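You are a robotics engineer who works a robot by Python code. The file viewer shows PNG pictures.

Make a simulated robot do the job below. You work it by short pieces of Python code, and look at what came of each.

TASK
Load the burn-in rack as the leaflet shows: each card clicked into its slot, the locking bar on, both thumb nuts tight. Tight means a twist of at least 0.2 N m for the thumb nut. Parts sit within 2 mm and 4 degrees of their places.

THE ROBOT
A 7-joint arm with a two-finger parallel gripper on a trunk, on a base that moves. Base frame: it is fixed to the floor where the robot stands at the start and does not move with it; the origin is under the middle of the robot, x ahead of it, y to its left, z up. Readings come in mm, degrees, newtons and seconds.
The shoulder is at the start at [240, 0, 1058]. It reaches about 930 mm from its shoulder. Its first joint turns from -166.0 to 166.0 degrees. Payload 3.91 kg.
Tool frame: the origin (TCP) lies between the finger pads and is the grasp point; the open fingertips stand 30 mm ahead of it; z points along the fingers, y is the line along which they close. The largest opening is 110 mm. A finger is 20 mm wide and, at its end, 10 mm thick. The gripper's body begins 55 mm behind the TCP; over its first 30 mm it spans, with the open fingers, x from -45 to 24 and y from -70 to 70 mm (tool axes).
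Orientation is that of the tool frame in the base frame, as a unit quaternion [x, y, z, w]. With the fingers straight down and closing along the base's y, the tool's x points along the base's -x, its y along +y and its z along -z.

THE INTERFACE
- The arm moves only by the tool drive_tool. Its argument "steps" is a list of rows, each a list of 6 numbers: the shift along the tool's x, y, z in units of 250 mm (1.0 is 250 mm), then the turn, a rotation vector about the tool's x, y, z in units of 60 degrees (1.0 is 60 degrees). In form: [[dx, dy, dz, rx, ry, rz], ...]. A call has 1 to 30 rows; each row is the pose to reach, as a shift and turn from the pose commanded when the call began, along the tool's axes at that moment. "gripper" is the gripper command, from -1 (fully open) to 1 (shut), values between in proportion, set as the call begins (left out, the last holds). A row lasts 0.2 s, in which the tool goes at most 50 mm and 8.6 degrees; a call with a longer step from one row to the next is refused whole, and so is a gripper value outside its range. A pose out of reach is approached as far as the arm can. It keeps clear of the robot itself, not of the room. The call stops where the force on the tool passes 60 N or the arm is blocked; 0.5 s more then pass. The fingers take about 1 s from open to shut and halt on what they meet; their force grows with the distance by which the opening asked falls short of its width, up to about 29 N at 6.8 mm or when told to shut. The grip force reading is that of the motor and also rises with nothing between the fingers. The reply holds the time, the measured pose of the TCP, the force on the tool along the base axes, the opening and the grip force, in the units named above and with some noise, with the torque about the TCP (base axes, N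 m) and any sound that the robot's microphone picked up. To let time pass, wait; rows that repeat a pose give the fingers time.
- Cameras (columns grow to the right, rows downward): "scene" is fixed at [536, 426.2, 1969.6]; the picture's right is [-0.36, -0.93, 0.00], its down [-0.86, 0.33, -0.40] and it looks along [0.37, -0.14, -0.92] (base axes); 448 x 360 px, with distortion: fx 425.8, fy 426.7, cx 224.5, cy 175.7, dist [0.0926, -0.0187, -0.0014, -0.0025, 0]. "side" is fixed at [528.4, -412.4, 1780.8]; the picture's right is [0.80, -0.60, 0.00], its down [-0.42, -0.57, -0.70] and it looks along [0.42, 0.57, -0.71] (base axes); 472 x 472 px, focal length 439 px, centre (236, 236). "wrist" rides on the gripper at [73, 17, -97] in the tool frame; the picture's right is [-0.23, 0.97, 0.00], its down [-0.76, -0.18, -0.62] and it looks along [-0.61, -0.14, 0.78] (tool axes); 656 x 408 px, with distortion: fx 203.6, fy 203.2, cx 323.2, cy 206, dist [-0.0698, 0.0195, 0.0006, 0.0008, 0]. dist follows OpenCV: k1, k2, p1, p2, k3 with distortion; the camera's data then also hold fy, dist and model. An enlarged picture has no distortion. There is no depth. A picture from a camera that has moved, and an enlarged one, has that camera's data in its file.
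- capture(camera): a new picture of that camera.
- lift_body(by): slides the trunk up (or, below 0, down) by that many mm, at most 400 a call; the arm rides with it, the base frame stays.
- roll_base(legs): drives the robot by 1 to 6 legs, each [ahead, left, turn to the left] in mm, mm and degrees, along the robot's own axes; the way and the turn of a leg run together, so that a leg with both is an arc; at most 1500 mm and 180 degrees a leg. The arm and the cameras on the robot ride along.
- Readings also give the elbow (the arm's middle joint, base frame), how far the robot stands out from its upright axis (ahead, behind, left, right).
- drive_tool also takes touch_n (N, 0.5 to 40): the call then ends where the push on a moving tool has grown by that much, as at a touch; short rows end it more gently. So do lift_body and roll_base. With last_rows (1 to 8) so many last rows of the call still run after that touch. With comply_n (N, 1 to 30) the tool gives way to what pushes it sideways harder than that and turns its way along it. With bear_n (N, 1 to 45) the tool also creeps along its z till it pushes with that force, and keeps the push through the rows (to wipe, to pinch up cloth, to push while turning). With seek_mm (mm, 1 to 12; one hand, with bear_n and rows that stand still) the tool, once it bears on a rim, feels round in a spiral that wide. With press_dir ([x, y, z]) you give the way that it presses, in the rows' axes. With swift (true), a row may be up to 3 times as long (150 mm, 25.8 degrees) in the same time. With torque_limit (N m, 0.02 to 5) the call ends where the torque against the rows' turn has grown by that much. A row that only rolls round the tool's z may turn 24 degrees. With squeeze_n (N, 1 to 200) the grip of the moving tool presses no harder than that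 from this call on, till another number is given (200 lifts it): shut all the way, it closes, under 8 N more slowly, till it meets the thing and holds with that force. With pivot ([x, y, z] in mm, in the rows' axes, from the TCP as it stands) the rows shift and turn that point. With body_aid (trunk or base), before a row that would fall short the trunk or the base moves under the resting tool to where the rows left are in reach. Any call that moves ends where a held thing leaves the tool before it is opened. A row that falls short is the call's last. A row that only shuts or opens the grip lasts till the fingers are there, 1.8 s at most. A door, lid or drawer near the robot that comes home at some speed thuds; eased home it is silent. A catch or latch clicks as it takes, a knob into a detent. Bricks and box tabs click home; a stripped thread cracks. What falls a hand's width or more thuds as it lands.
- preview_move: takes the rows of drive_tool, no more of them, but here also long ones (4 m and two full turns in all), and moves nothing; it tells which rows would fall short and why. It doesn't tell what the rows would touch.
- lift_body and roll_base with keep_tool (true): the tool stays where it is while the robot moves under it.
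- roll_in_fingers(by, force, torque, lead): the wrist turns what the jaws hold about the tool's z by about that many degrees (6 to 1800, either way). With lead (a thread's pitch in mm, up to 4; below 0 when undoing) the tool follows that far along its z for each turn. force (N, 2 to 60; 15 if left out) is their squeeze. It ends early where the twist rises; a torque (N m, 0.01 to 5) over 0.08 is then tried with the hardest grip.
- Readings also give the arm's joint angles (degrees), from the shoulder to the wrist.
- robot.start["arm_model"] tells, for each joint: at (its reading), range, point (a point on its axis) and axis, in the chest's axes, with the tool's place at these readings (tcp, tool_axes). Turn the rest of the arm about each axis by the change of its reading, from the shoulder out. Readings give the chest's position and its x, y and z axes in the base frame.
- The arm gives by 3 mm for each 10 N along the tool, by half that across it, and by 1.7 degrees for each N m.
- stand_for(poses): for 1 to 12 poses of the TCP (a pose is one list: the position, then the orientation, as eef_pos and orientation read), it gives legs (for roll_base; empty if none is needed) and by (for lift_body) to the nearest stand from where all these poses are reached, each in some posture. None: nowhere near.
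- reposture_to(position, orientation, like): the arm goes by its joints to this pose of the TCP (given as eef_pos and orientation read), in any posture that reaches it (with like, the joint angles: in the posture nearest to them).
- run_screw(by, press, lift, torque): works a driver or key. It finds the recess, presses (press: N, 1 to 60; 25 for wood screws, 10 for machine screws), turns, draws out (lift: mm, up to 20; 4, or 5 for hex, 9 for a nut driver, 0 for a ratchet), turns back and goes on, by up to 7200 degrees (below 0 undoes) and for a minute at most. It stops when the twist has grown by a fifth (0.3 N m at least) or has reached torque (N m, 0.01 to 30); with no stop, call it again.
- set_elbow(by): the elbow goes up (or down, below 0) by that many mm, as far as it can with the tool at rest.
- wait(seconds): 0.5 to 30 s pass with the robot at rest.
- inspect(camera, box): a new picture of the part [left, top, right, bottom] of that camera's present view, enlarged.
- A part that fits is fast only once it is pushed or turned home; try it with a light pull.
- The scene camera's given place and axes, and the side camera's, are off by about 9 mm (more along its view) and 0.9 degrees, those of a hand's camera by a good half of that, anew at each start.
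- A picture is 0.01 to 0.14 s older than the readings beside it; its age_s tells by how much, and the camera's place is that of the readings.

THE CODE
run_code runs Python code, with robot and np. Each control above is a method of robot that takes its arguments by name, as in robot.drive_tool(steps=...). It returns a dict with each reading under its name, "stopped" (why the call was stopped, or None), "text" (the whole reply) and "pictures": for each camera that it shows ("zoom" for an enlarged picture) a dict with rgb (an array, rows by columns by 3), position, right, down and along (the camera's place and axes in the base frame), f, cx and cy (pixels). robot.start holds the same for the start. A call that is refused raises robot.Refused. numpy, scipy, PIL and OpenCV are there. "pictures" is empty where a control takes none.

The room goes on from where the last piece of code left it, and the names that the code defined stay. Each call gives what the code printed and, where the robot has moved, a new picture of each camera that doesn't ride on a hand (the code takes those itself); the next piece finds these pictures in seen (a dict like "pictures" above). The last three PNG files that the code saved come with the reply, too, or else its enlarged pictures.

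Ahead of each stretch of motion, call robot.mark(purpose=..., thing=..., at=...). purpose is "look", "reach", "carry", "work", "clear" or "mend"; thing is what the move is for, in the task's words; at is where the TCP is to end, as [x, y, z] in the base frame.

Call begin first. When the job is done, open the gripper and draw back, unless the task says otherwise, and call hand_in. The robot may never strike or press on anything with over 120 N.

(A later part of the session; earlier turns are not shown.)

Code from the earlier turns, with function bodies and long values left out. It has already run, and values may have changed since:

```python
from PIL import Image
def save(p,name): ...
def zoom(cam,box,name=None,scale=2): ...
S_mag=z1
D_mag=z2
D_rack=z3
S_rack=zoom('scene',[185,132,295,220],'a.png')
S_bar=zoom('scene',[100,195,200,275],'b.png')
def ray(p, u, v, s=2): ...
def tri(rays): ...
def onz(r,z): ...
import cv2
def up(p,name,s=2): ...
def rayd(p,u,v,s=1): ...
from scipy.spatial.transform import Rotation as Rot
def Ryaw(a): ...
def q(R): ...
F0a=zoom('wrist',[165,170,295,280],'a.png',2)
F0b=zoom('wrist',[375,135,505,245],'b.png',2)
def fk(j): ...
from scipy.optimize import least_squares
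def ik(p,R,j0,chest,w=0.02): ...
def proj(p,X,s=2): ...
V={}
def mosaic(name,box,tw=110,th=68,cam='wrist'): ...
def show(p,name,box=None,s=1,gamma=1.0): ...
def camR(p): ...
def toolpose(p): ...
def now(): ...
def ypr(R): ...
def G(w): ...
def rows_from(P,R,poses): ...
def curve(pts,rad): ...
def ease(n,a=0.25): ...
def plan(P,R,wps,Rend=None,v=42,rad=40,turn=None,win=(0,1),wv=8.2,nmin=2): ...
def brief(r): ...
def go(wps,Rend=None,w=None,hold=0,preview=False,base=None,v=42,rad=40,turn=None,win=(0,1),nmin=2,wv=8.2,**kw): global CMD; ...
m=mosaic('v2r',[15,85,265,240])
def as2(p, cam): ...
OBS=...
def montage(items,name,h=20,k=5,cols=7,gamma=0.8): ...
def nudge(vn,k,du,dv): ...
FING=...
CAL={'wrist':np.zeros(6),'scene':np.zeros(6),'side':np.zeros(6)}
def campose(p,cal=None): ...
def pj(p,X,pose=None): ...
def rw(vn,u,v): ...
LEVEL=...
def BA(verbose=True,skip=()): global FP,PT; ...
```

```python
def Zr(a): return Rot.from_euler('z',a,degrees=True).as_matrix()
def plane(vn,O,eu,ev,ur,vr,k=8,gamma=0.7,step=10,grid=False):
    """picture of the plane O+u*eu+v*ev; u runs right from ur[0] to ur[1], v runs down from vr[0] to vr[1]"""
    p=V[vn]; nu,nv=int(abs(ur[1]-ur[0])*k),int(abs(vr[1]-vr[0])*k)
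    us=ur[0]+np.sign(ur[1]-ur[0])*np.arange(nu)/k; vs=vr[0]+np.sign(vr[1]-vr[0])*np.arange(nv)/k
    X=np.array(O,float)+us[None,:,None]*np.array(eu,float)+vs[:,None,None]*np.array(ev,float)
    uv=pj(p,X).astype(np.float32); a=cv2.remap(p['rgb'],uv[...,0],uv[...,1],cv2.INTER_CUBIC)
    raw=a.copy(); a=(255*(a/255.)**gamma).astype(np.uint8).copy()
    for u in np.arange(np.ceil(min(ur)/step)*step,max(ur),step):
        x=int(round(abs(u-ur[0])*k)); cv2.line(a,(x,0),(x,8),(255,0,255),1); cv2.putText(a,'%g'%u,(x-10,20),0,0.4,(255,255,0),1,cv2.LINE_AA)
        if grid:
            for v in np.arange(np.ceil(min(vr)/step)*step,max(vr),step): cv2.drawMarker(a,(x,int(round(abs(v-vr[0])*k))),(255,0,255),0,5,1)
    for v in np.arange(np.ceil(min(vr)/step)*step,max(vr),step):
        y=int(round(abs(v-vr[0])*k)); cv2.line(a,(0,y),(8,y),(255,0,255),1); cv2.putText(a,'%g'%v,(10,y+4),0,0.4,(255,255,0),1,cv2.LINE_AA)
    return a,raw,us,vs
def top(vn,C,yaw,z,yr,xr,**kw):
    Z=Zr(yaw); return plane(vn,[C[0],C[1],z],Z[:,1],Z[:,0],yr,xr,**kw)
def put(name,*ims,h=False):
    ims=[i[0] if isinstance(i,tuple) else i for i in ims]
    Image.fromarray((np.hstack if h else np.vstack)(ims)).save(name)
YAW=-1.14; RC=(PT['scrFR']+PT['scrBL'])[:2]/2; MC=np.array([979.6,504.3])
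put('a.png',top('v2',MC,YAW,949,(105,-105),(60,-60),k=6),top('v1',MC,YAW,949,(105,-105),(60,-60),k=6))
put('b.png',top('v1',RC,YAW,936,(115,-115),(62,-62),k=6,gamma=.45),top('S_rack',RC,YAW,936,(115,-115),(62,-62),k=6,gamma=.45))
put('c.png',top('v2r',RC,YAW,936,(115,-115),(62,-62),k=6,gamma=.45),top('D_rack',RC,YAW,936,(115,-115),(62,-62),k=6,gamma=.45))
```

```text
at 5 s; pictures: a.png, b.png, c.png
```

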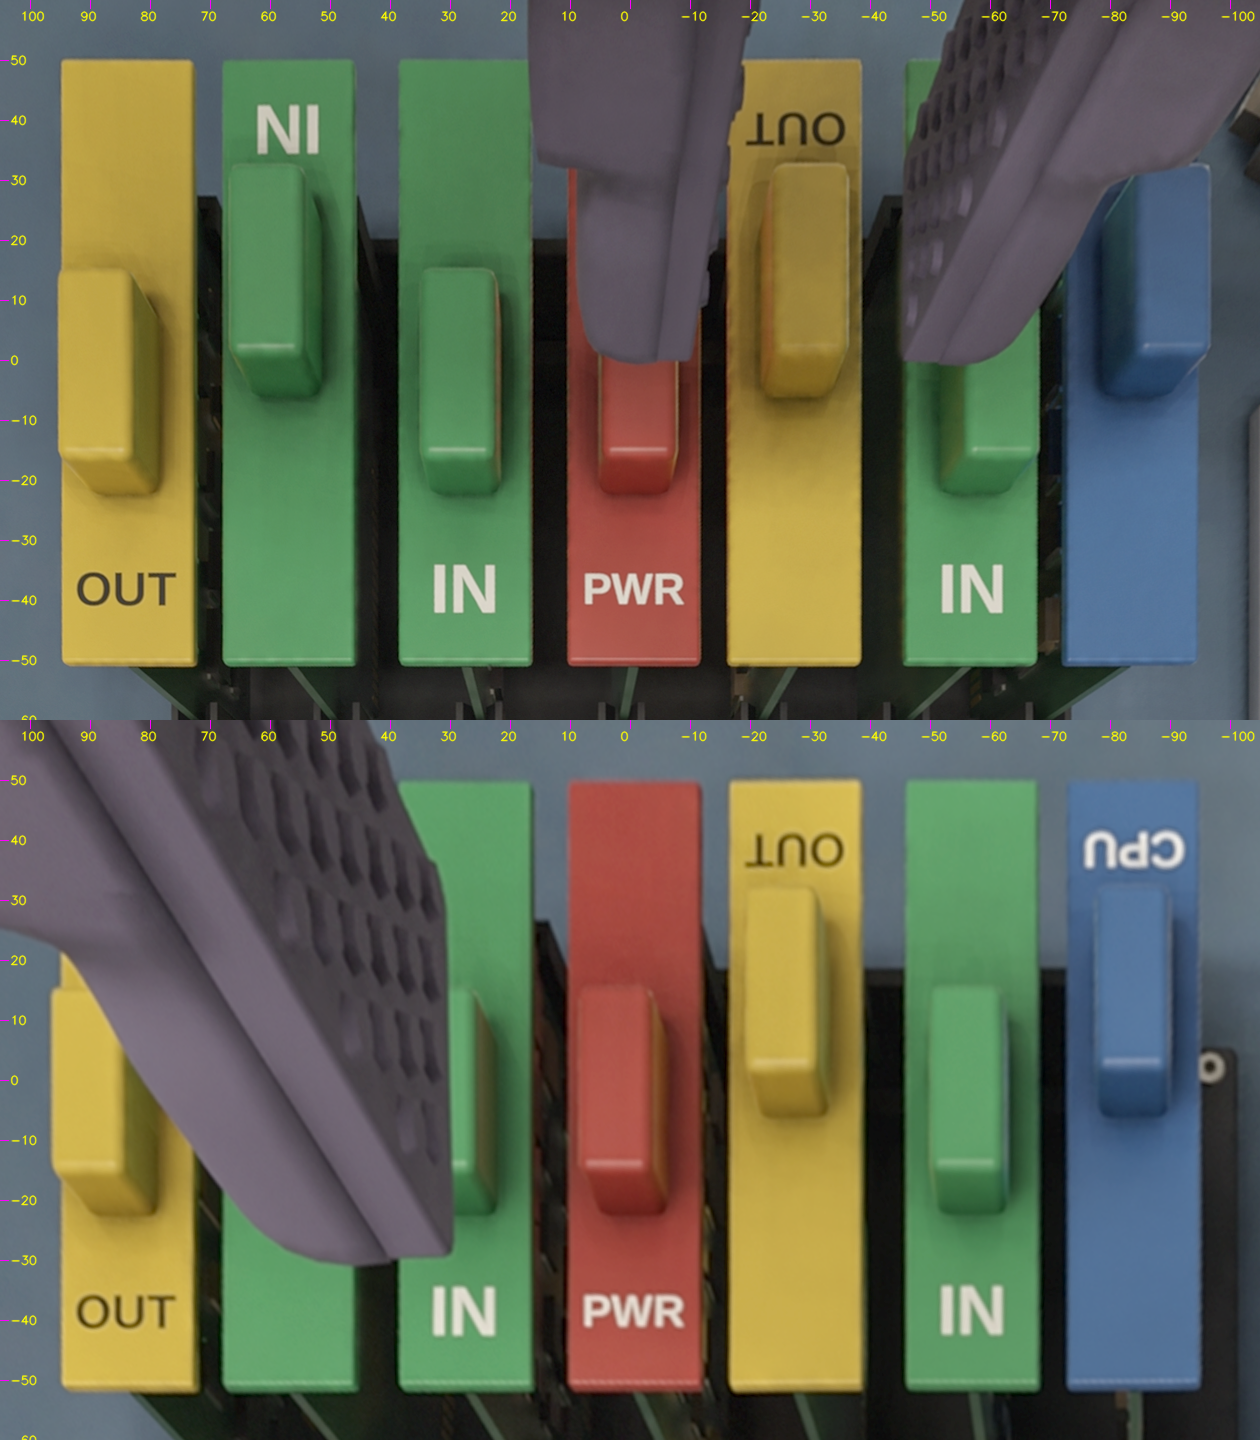

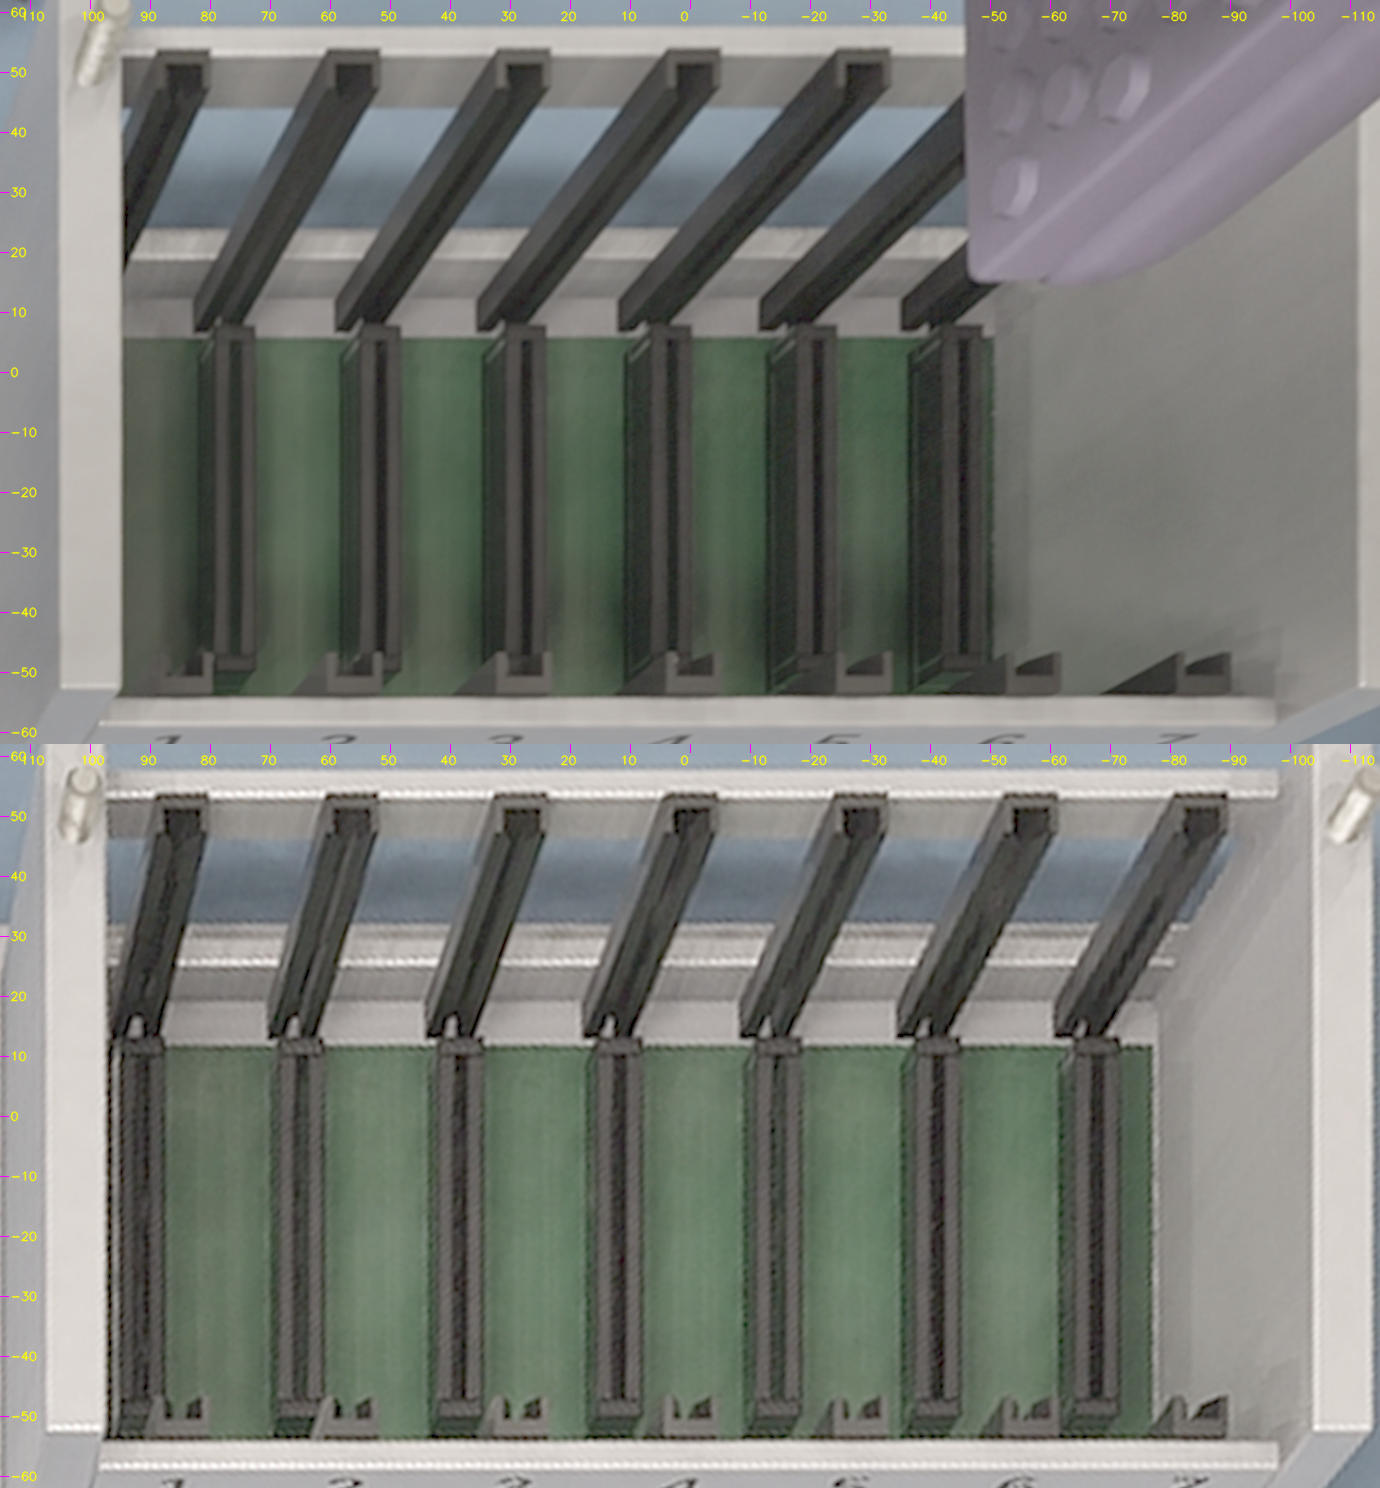

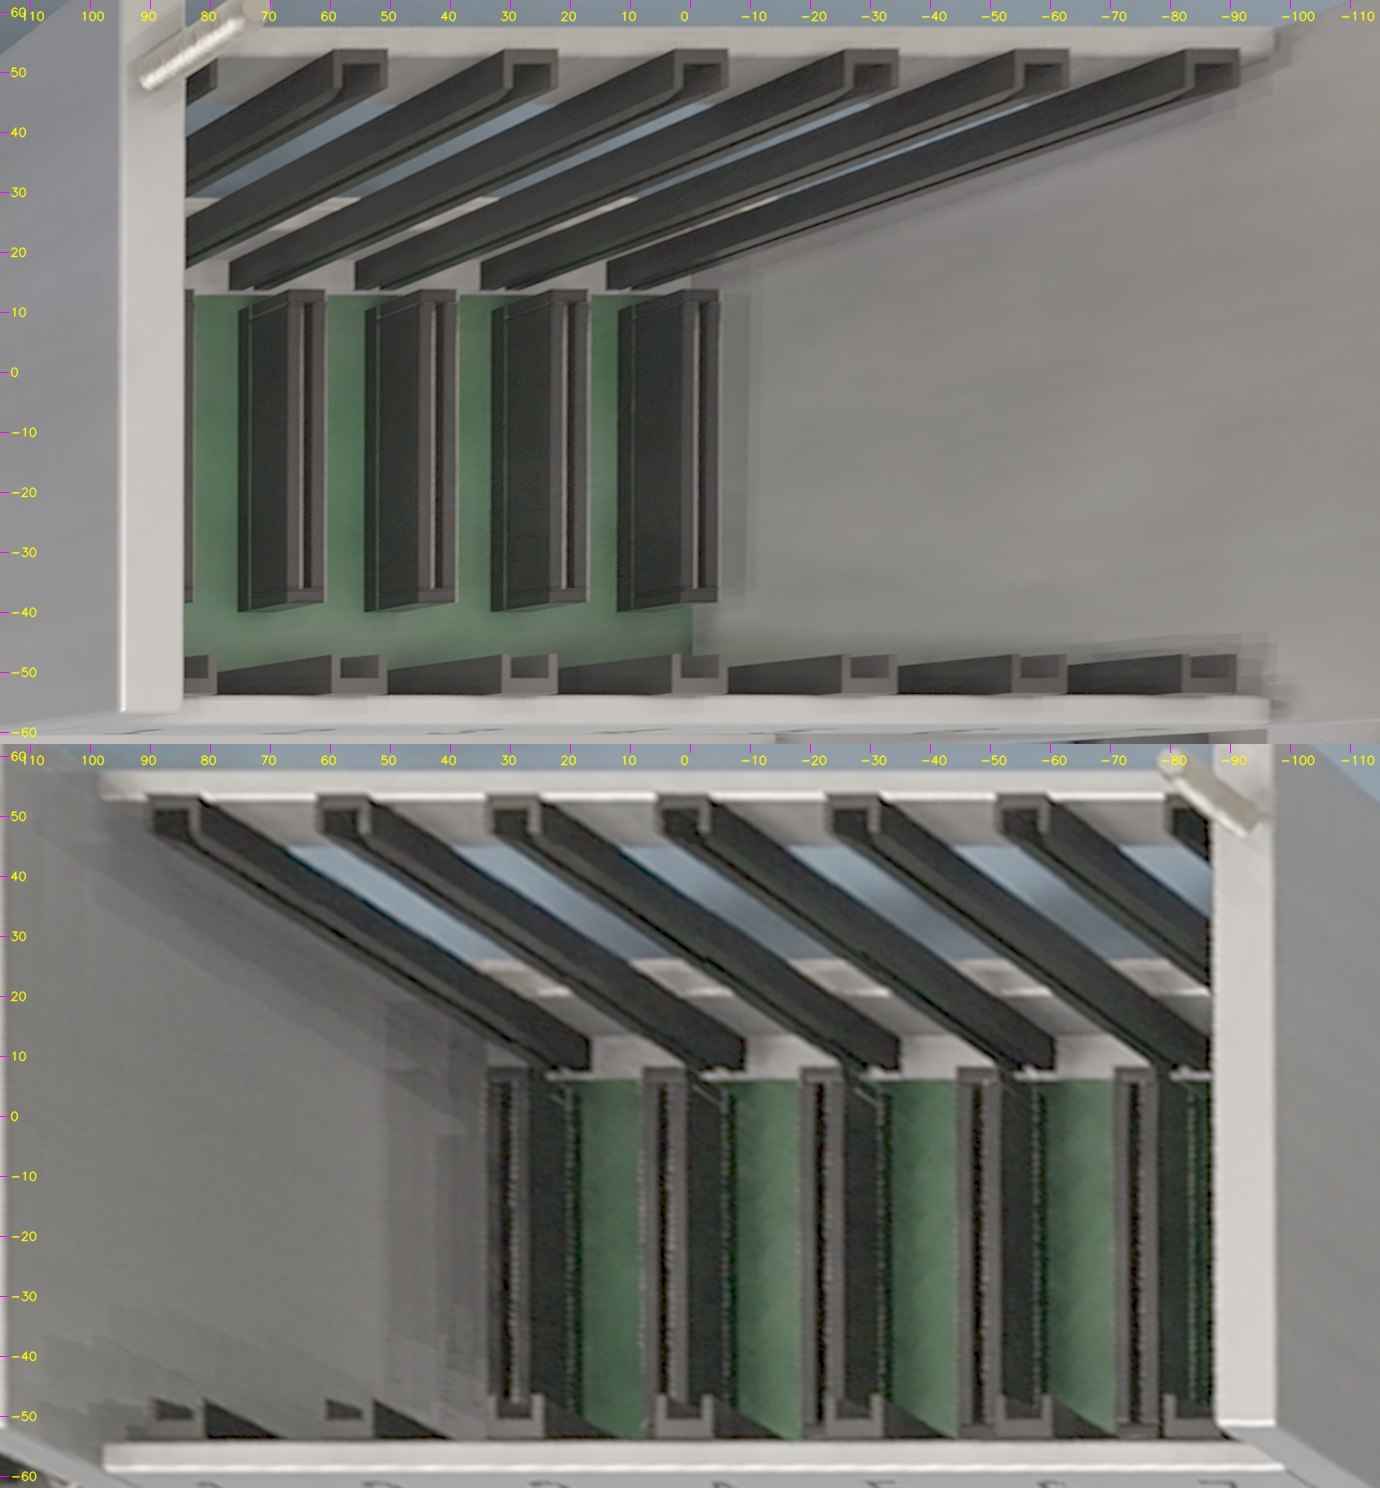

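```python
CY={1:83.7,2:56.7,3:27.4,4:-0.7,5:-27.3,6:-56.7,7:-83.5}
def mag(x,y,z): return np.r_[MC,0]+Zr(YAW)@np.array([x,y,0.])+[0,0,z]
def rack(x,y,z): return np.r_[RC,0]+Zr(YAW)@np.array([x,y,0.])+[0,0,z]
def inmag(P): return Zr(-YAW)@(P-np.r_[MC,0])
def inrack(P): return Zr(-YAW)@(P-np.r_[RC,0])
RF=Ryaw(YAW); RB=Ryaw(YAW-180)
GX=-6
robot.mark(purpose='reach',thing='red card',at=mag(GX,CY[4],980.5).tolist())
r=go([mag(GX,CY[4]+.2,1030),mag(GX,CY[4]+.2,1000)],RF,w=15.9,v=30,rad=25)
print(inmag(now()[0]))
m=mosaic('v3',[235,60,430,245]); show(m,'a.png',gamma=0.8)
put('b.png',top('v3',MC,YAW,949,(105,-105),(60,-60),k=6),top('v3',MC,YAW,963,(105,-105),(60,-60),k=6))
```

```text
t 6.3 pos [972.5, 503.0, 1001.5] F [0.5, -0.1, -0.1] T [0.0, -0.01, -0.03] w 16.0 gf 0.0 stop None
    joint angles: [25.1, 107.4, -82.6, 100.3, -71.5, 93.9, -101.7] | joints allow a turn about the tool's z of: [280.0, -70.0] | trunk travel left (down, up): [-573.0, 109.0]
    cam-tcp [ 972.33  502.61 1001.95] ypr [-1.    0.04 -0.02] err [-1.27 -1.31  1.95]
[  -7.24   -1.84 1001.95]
v3 (1142, 1223, 3) pos [ 899.7  520.8 1099.3] spread [0. 0. 0.]
at 6 s; pictures: scene, side, a.png, b.png
```

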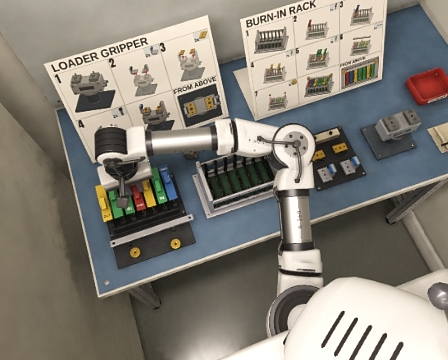

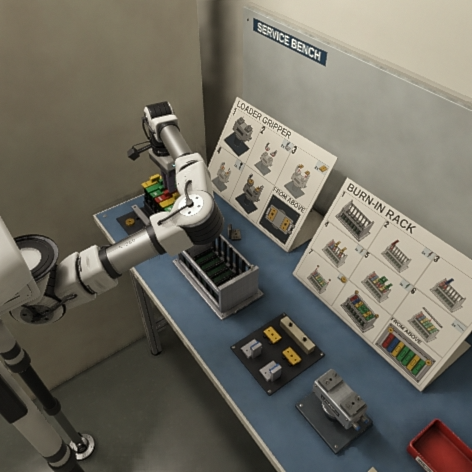

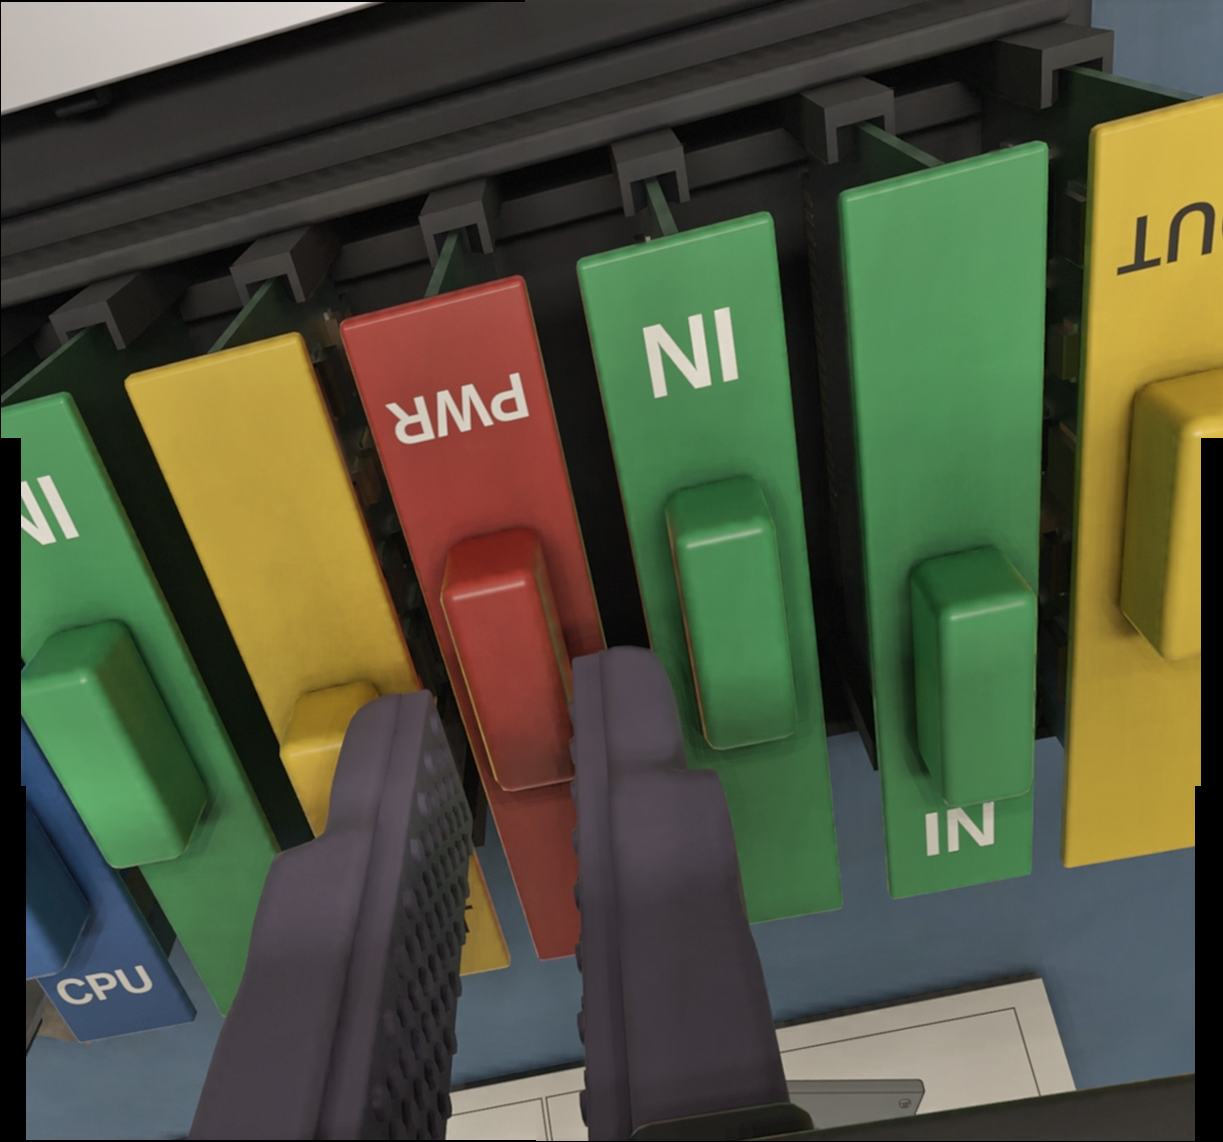

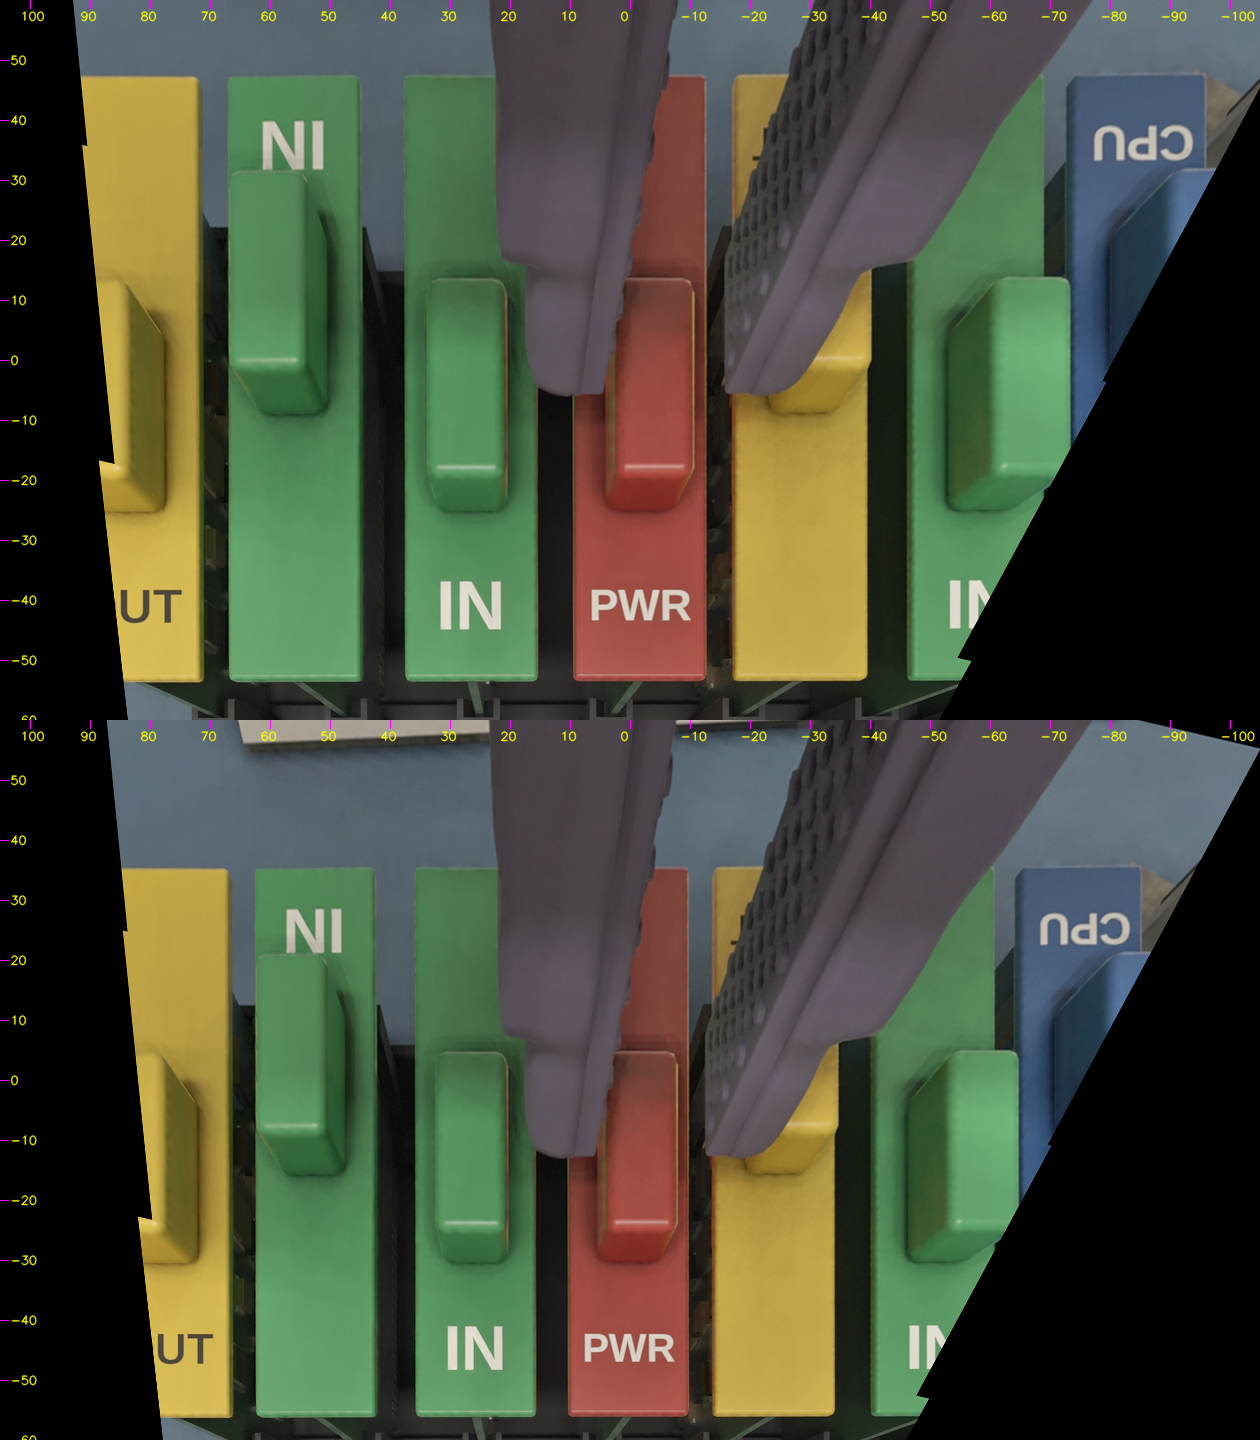

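```python
ref=None
for i in range(6):
    if i: r=robot.wait(seconds=0.5)
    z=robot.inspect(camera='wrist',box=[270,95,380,163])['pictures']['zoom']
    g=cv2.cvtColor(z['rgb'],cv2.COLOR_RGB2GRAY).astype(np.float32)[:300]
    if ref is None: ref=g
    sh=cv2.phaseCorrelate(ref,g)[0]
    P,R=toolpose(z); print(r['t'],r['eef_pos'],r['orientation'],P,ypr(R),np.round(sh,2),z['age_s'],r['joint angles'],r['chest position'])
```

```text
6.3 [972.5, 503.0, 1001.5] [0.009, 1.0, -0.001, 0.0] [ 972.33  502.61 1001.95] [-1.    0.04 -0.02] [0.5 0. ] 0.018 [25.1, 107.4, -82.6, 100.3, -71.5, 93.9, -101.7] [436.8, 271.4, 1059.1]
6.8 [972.5, 502.9, 1001.8] [0.009, 1.0, -0.002, 0.0] [ 972.24  502.53 1002.37] [-1.04  0.03 -0.03] [ 0.96 -0.53] 0.028 [25.1, 107.5, -82.5, 100.3, -71.4, 94.0, -101.7] [436.8, 271.5, 1059.1]
7.3 [972.5, 502.9, 1001.9] [0.009, 1.0, -0.001, 0.0] [ 972.25  502.54 1002.38] [-1.04  0.02 -0.02] [ 1.02 -0.79] 0.038 [25.1, 107.5, -82.5, 100.3, -71.4, 94.0, -101.7] [436.8, 271.5, 1059.1]
7.8 [972.5, 502.9, 1001.9] [0.009, 1.0, -0.001, 0.0] [ 972.24  502.54 1002.38] [-1.04  0.02 -0.02] [ 1.09 -0.72] 0.048 [25.1, 107.5, -82.5, 100.3, -71.4, 94.0, -101.7] [436.8, 271.5, 1059.1]
8.3 [972.5, 502.9, 1001.9] [0.009, 1.0, -0.001, 0.0] [ 972.24  502.54 1002.37] [-1.04  0.03 -0.02] [ 1.06 -0.69] 0.024 [25.1, 107.5, -82.5, 100.3, -71.4, 94.0, -101.7] [436.8, 271.5, 1059.1]
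8.8 [972.5, 502.9, 1001.9] [0.009, 1.0, -0.001, 0.0] [ 972.24  502.54 1002.38] [-1.04  0.02 -0.02] [ 1.06 -0.75] 0.034 [25.1, 107.5, -82.5, 100.3, -71.4, 94.0, -101.7] [436.8, 271.5, 1059.1]
at 9 s; pictures: scene, side, 083_zoom.png, 085_zoom.png, 087_zoom.png
```

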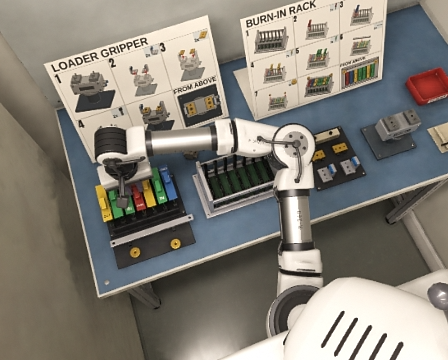

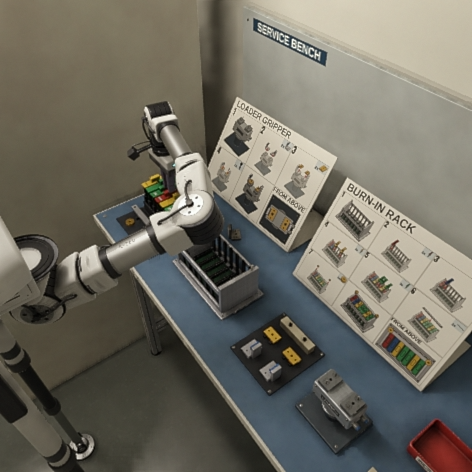

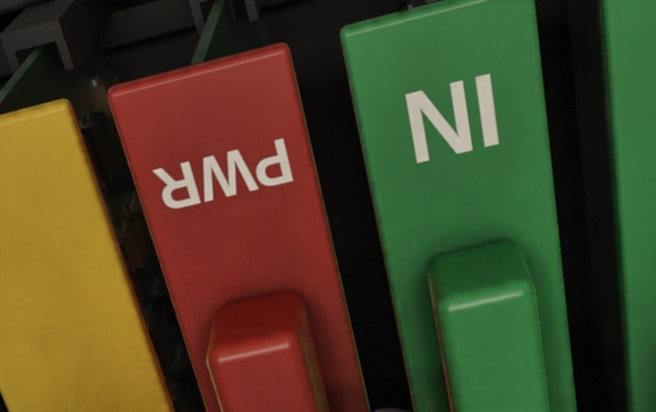

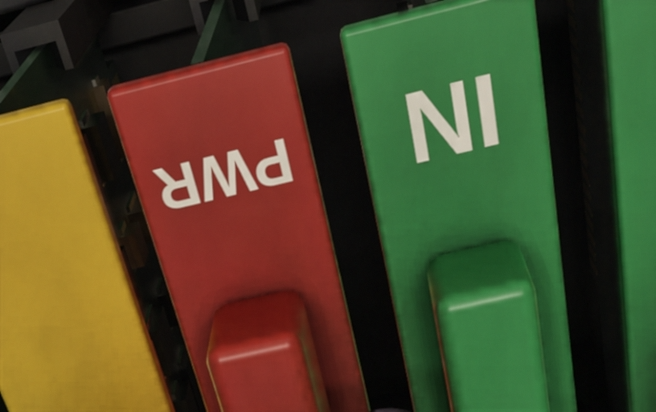

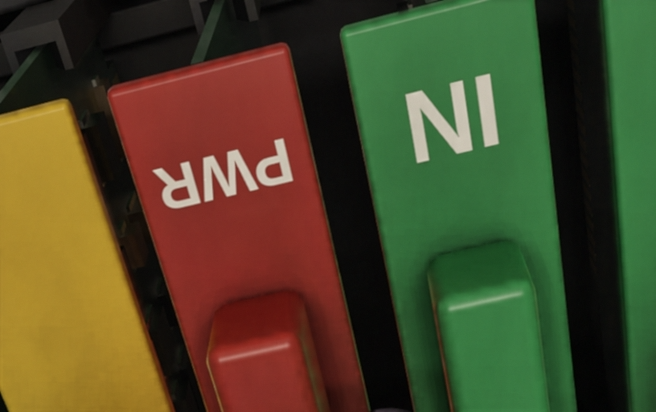

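```python
def match_plane(vref,vn,X,half=7,search=6,k=8,yaw=YAW,eu=None,ev=None):
    Z=Zr(yaw); eu=Z[:,1] if eu is None else eu; ev=Z[:,0] if ev is None else ev
    a=plane(vref,X,eu,ev,(-half,half),(-half,half),k=k)[1]; b=plane(vn,X,eu,ev,(-half-search,half+search),(-half-search,half+search),k=k)[1]
    f=lambda im: cv2.GaussianBlur(cv2.cvtColor(im,cv2.COLOR_RGB2GRAY).astype(np.float32),(0,0),1.2)
    c=cv2.matchTemplate(f(b),f(a),cv2.TM_CCOEFF_NORMED); j,i=np.unravel_index(c.argmax(),c.shape)
    if 0<i<c.shape[1]-1 and 0<j<c.shape[0]-1:
        di=(c[j,i-1]-c[j,i+1])/(2*(c[j,i-1]-2*c[j,i]+c[j,i+1])); dj=(c[j-1,i]-c[j+1,i])/(2*(c[j-1,i]-2*c[j,i]+c[j+1,i]))
    else: di=dj=0
    d=eu*((i+di)/k-search)+ev*((j+dj)/k-search)
    return d,c.max()
LET={'mag_l1':(-38,83.7),'mag_l2':(38.5,56.7),'mag_l3':(-38,27.4),'mag_l4':(-38,-.7),'mag_l5':(38.5,-27.3),'mag_l6':(-38,-56.7),'mag_l7':(38.5,-83.5)}
OBS['v3']={}
for k,(x,y) in LET.items():
    X=mag(x,y,949); vref='v2' if k!='mag_l7' else 'v1'
    OBS[vref][k]=tuple(pj(V[vref],X))
    for vn in ('v1','v3','S_mag','D_mag'):
        if vn==vref: continue
        d,c=match_plane(vref,vn,X,half=5.5); print(k,vn,d[:2],round(c,2),end=' | ')
        if c>0.8: OBS[vn][k]=tuple(pj(V[vn],X+d))
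    print()
OBS['v3'].update(c4_fl=(526,279),c4_fr=(340,326))
LEVEL+= [('mag_l1','mag_l2'),('mag_l3','mag_l2'),('mag_l4','mag_l5'),('mag_l6','mag_l7'),('mag_l1','mag_l6')]
import inspect as _i
DG={}
def BA(verbose=True,skip=(),extra=None,sp=1.0,sr=.08):
    global PT,FP
    use=[vn for vn in OBS if vn not in skip]
    names=sorted({k for vn in use for k in OBS[vn]})
    names=[k for k in names if sum(k in OBS[vn] for vn in use)>1]
    X0=np.array([tri([rw(vn,*OBS[vn][k]) for vn in use if k in OBS[vn]])[0] for k in names]); ix={k:i for i,k in enumerate(names)}
    grp={vn:gkey(V[vn]) for vn in use if V[vn]['cam']=='wrist'}
    gl=sorted(set(grp.values())); ng=len(gl)
    def res(x,rep=False):
        cal={'wrist':x[:6],'scene':x[6:12],'side':x[12:18]}; fp=x[18:21]; dg=x[21:21+6*ng].reshape(-1,6); X=x[21+6*ng:].reshape(-1,3)
        out=[x[:3]/4,x[3:6]/.5,x[6:9]/8,x[9:12]/.8,x[12:15]/8,x[15:18]/.8,(fp-[10,30,.5])/[.7,.5,.7]]
        for g,d in zip(gl,dg): out.append(d/(np.array([3,3,1,.1,.1,.2]) if g[0]<600 else np.array([sp]*3+[sr]*3)))
        for vn in use:
            ks=[k for k in OBS[vn] if k in ix]
            if not ks: continue
            o,R=campose(V[vn],cal,dg[gl.index(grp[vn])] if vn in grp else np.zeros(6))
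            e=pj(V[vn],X[[ix[k] for k in ks]],(o,R))-np.array([OBS[vn][k] for k in ks])
            sg=np.array([.6 if k[:3] in('hol','scr','mag') else 1.5 for k in ks])[:,None]*(1.5 if V[vn]['cam']!='wrist' else 1)
            out.append((e/sg).ravel())
            if rep: print(vn,'rms %.2f'%np.sqrt((e**2).mean()),{k:np.round(v,1).tolist() for k,v in zip(ks,e) if np.abs(v).max()>2},end='; ')
        for vn,uv,sx,sy,w in FING:
            P,R=toolpose(V[vn]); e=pj(V[vn],P+R@np.array([sx*fp[0],sy*(w/2+fp[2]),fp[1]]),campose(V[vn],cal,np.zeros(6)))-uv; out.append(e/2.5)
        out.append(np.array([(X[ix[a],2]-X[ix[b],2])/.2 for a,b in LEVEL if a in ix and b in ix]))
        if extra: out.append(extra({k:X[ix[k]] for k in names}))
        return np.concatenate(out)
    x0=np.r_[CAL['wrist'],CAL['scene'],CAL['side'],10,30,.5,np.zeros(6*ng),X0.ravel()]
    s=least_squares(res,x0,loss='soft_l1',f_scale=1.5); x=s.x
    if verbose: res(x,True)
    sd_=np.sqrt(np.diag(np.linalg.inv(s.jac.T@s.jac)))
    CAL.update(wrist=x[:6],scene=x[6:12],side=x[12:18]); FP=x[18:21]; PT=dict(zip(names,x[21+6*ng:].reshape(-1,3)))
    for g,d in zip(gl,x[21:21+6*ng].reshape(-1,6)): DG[g]=d; print('\n',g,d,end='')
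    print('\nwrist',x[:6],'+-',sd_[:6],'finger',FP,'cost',s.cost)
    return s
def gkey(p): return tuple(int(round(v)) for v in p['position'])
def campose(p,cal=None,d=None):
    c=(cal or CAL)[p['cam']]; R=camR(p)
    if d is None: d=DG.get(gkey(p),np.zeros(6)) if p['cam']=='wrist' else np.zeros(6)
    return np.array(p['position'])+R@c[:3]+d[:3], Rot.from_rotvec(np.radians(d[3:])).as_matrix()@R@Rot.from_rotvec(np.radians(c[3:])).as_matrix()
s=BA()
def dists():
    for a,b in [('studL','studR'),('holeL','holeR'),('scrFL','scrFR'),('scrFL','scrBL'),('magscrL','magscrR'),('mag_l1','mag_l6'),('mag_l2','mag_l7'),('wallL_fo','wallR_fo'),('wallL_fo','wallL_bo'),('c1_fl','c1_bl'),('bar_fl','bar_fr')]: print(a,b,round(np.linalg.norm(PT[a]-PT[b]),2),end='; ')
dists(); print(PT['mag_l4'],PT['studL'],PT['studR'])
```

```text
mag_l1 v1 [-0.46  0.08] 0.99 | mag_l1 v3 [-2.89 -0.94] 0.51 | mag_l1 S_mag [0.02 0.25] 0.98 | mag_l1 D_mag [-0.29  0.27] 0.9 | 
mag_l2 v1 [ 5.97 -1.49] 0.26 | mag_l2 v3 [-2.69 -0.79] 0.99 | mag_l2 S_mag [0.   0.28] 0.98 | mag_l2 D_mag [-0.13  0.76] 0.94 | 
mag_l3 v1 [-0.39  0.1 ] 0.99 | mag_l3 v3 [-2.77 -0.97] 0.99 | mag_l3 S_mag [0.04 0.25] 0.98 | mag_l3 D_mag [-0.22  0.22] 0.94 | 
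mag_l4 v1 [-0.35  0.03] 0.98 | mag_l4 v3 [-2.71 -1.06] 0.99 | mag_l4 S_mag [0.08 0.21] 0.98 | mag_l4 D_mag [-0.2   0.17] 0.88 | 
mag_l5 v1 [-0.19  0.14] 0.9 | mag_l5 v3 [1.5  0.86] 0.36 | mag_l5 S_mag [0.06 0.31] 0.9 | mag_l5 D_mag [-0.03  0.73] 0.85 | 
mag_l6 v1 [-0.26  0.06] 0.99 | mag_l6 v3 [-2.59 -1.22] 0.36 | mag_l6 S_mag [0.06 0.16] 0.98 | mag_l6 D_mag [-0.19  0.14] 0.95 | 
mag_l7 v3 [-2.27 -1.46] 0.97 | mag_l7 S_mag [0.18 0.08] 0.97 | mag_l7 D_mag [0.12 0.5 ] 0.97 | 
v1 rms 0.35 {}; v2 rms 0.36 {}; v2r rms 0.21 {}; F0b rms 0.45 {}; S_rack rms 0.57 {}; D_rack rms 0.64 {}; S_bar rms 0.55 {}; D_mag rms 0.57 {}; S_mag rms 0.65 {}; v3 rms 0.45 {}; 
 (458, 147, 1343) [-0.11 -0.17  0.3   0.04 -0.01 -0.05]
 (753, 421, 1344) [ 0.55 -0.04 -0.65 -0.   -0.   -0.02]
 (868, 512, 1170) [-1.35 -0.4   0.13 -0.02  0.02  0.03]
 (900, 521, 1099) [ 0.76  0.52  0.21  0.01 -0.02 -0.01]
wrist [ 3.5  -1.08 -0.87  0.02  0.27  0.09] +- [0.31 0.5  0.87 0.14 0.11 0.11] finger [ 9.89 29.99  0.68] cost 17.168686412152642
studL studR 206.1; holeL holeR 206.13; scrFL scrFR 230.08; scrFL scrBL 119.97; magscrL magscrR 198.31; mag_l1 mag_l6 139.42; mag_l2 mag_l7 139.25; wallL_fo wallR_fo 215.3; wallL_fo wallL_bo 115.3; c1_fl c1_bl 99.23; bar_fl bar_fr 223.96; [939.16 504.03 950.84] [984.16 331.65 971.61] [980.26 125.59 971.64]
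at 9 s; pictures: none, as the robot has not moved
```

```python
for k in ['scrFL','scrFR','scrBL','studL','studR','wallL_fo','wallL_bo','wallR_fo','wallR_bo','magscrL','magscrR','holeL','holeR','nutL','nutR','c1_fl','c1_bl']: print(k,PT[k],end='; ')
ang=lambda a,b: -np.degrees(np.arctan2(*(PT[a]-PT[b])[:2]))
print('\nyaws',ang('scrFL','scrFR'),ang('studL','studR'),ang('magscrL','magscrR'),ang('holeL','holeR'))
YAW=-1.10; RF=Ryaw(YAW); RB=Ryaw(YAW-180)
RC=(PT['scrFR']+PT['scrBL'])[:2]/2
MC=((PT['magscrL']+PT['magscrR'])/2)[:2]+Zr(YAW)[:2,:2]@np.array([55.6,0]); ZP=950.85; print(RC,MC, inrack(PT['studL']),inrack(PT['studR']))
def true_tool(vn):
    P,R=toolpose(V[vn]); d=DG.get(gkey(V[vn]),np.zeros(6)); Q=Rot.from_rotvec(np.radians(d[3:])).as_matrix(); o=V[vn]['position']
    return o+d[:3]+Q@(P-o),Q@R
print(inmag(true_tool('v3')[0]))
put('a.png',top('v3',MC,YAW,ZP,(70,-70),(55,-55),k=10,step=5))
put('b.png',top('v2',MC,YAW,ZP,(105,-105),(60,-60),k=6),top('v2r',RC,YAW,938.9,(115,-95),(62,-62),k=6,gamma=.45))
```

```text
scrFL [884.05 345.53 858.87]; scrFR [879.97 115.48 858.85]; scrBL [1004.01  343.55  858.87]; studL [984.16 331.65 971.61]; studR [980.26 125.59 971.64]; wallL_fo [886.59 338.22 954.52]; wallL_bo [1001.87  336.06  954.49]; wallR_fo [882.69 122.95 954.55]; wallR_bo [997.53 120.8  954.56]; magscrL [922.73 604.32 856.93]; magscrR [919.2  406.04 856.94]; holeL [893.92 602.75 873.44]; holeR [890.3  396.66 873.44]; nutL [852.75 558.09 868.53]; nutR [837.33 453.4  868.53]; c1_fl [929.47 599.76 949.04]; c1_bl [1028.67  597.52  949.95]; 
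yaws -1.016169344937326 -1.0842071366915436 -1.0199741784453913 -1.007302516166755
[941.99 229.52] [976.56 504.11] [ 40.2  102.92 971.61] [  40.26 -103.18  971.64]
[  -3.42   -1.05 1002.18]
at 9 s; pictures: a.png, b.png
```

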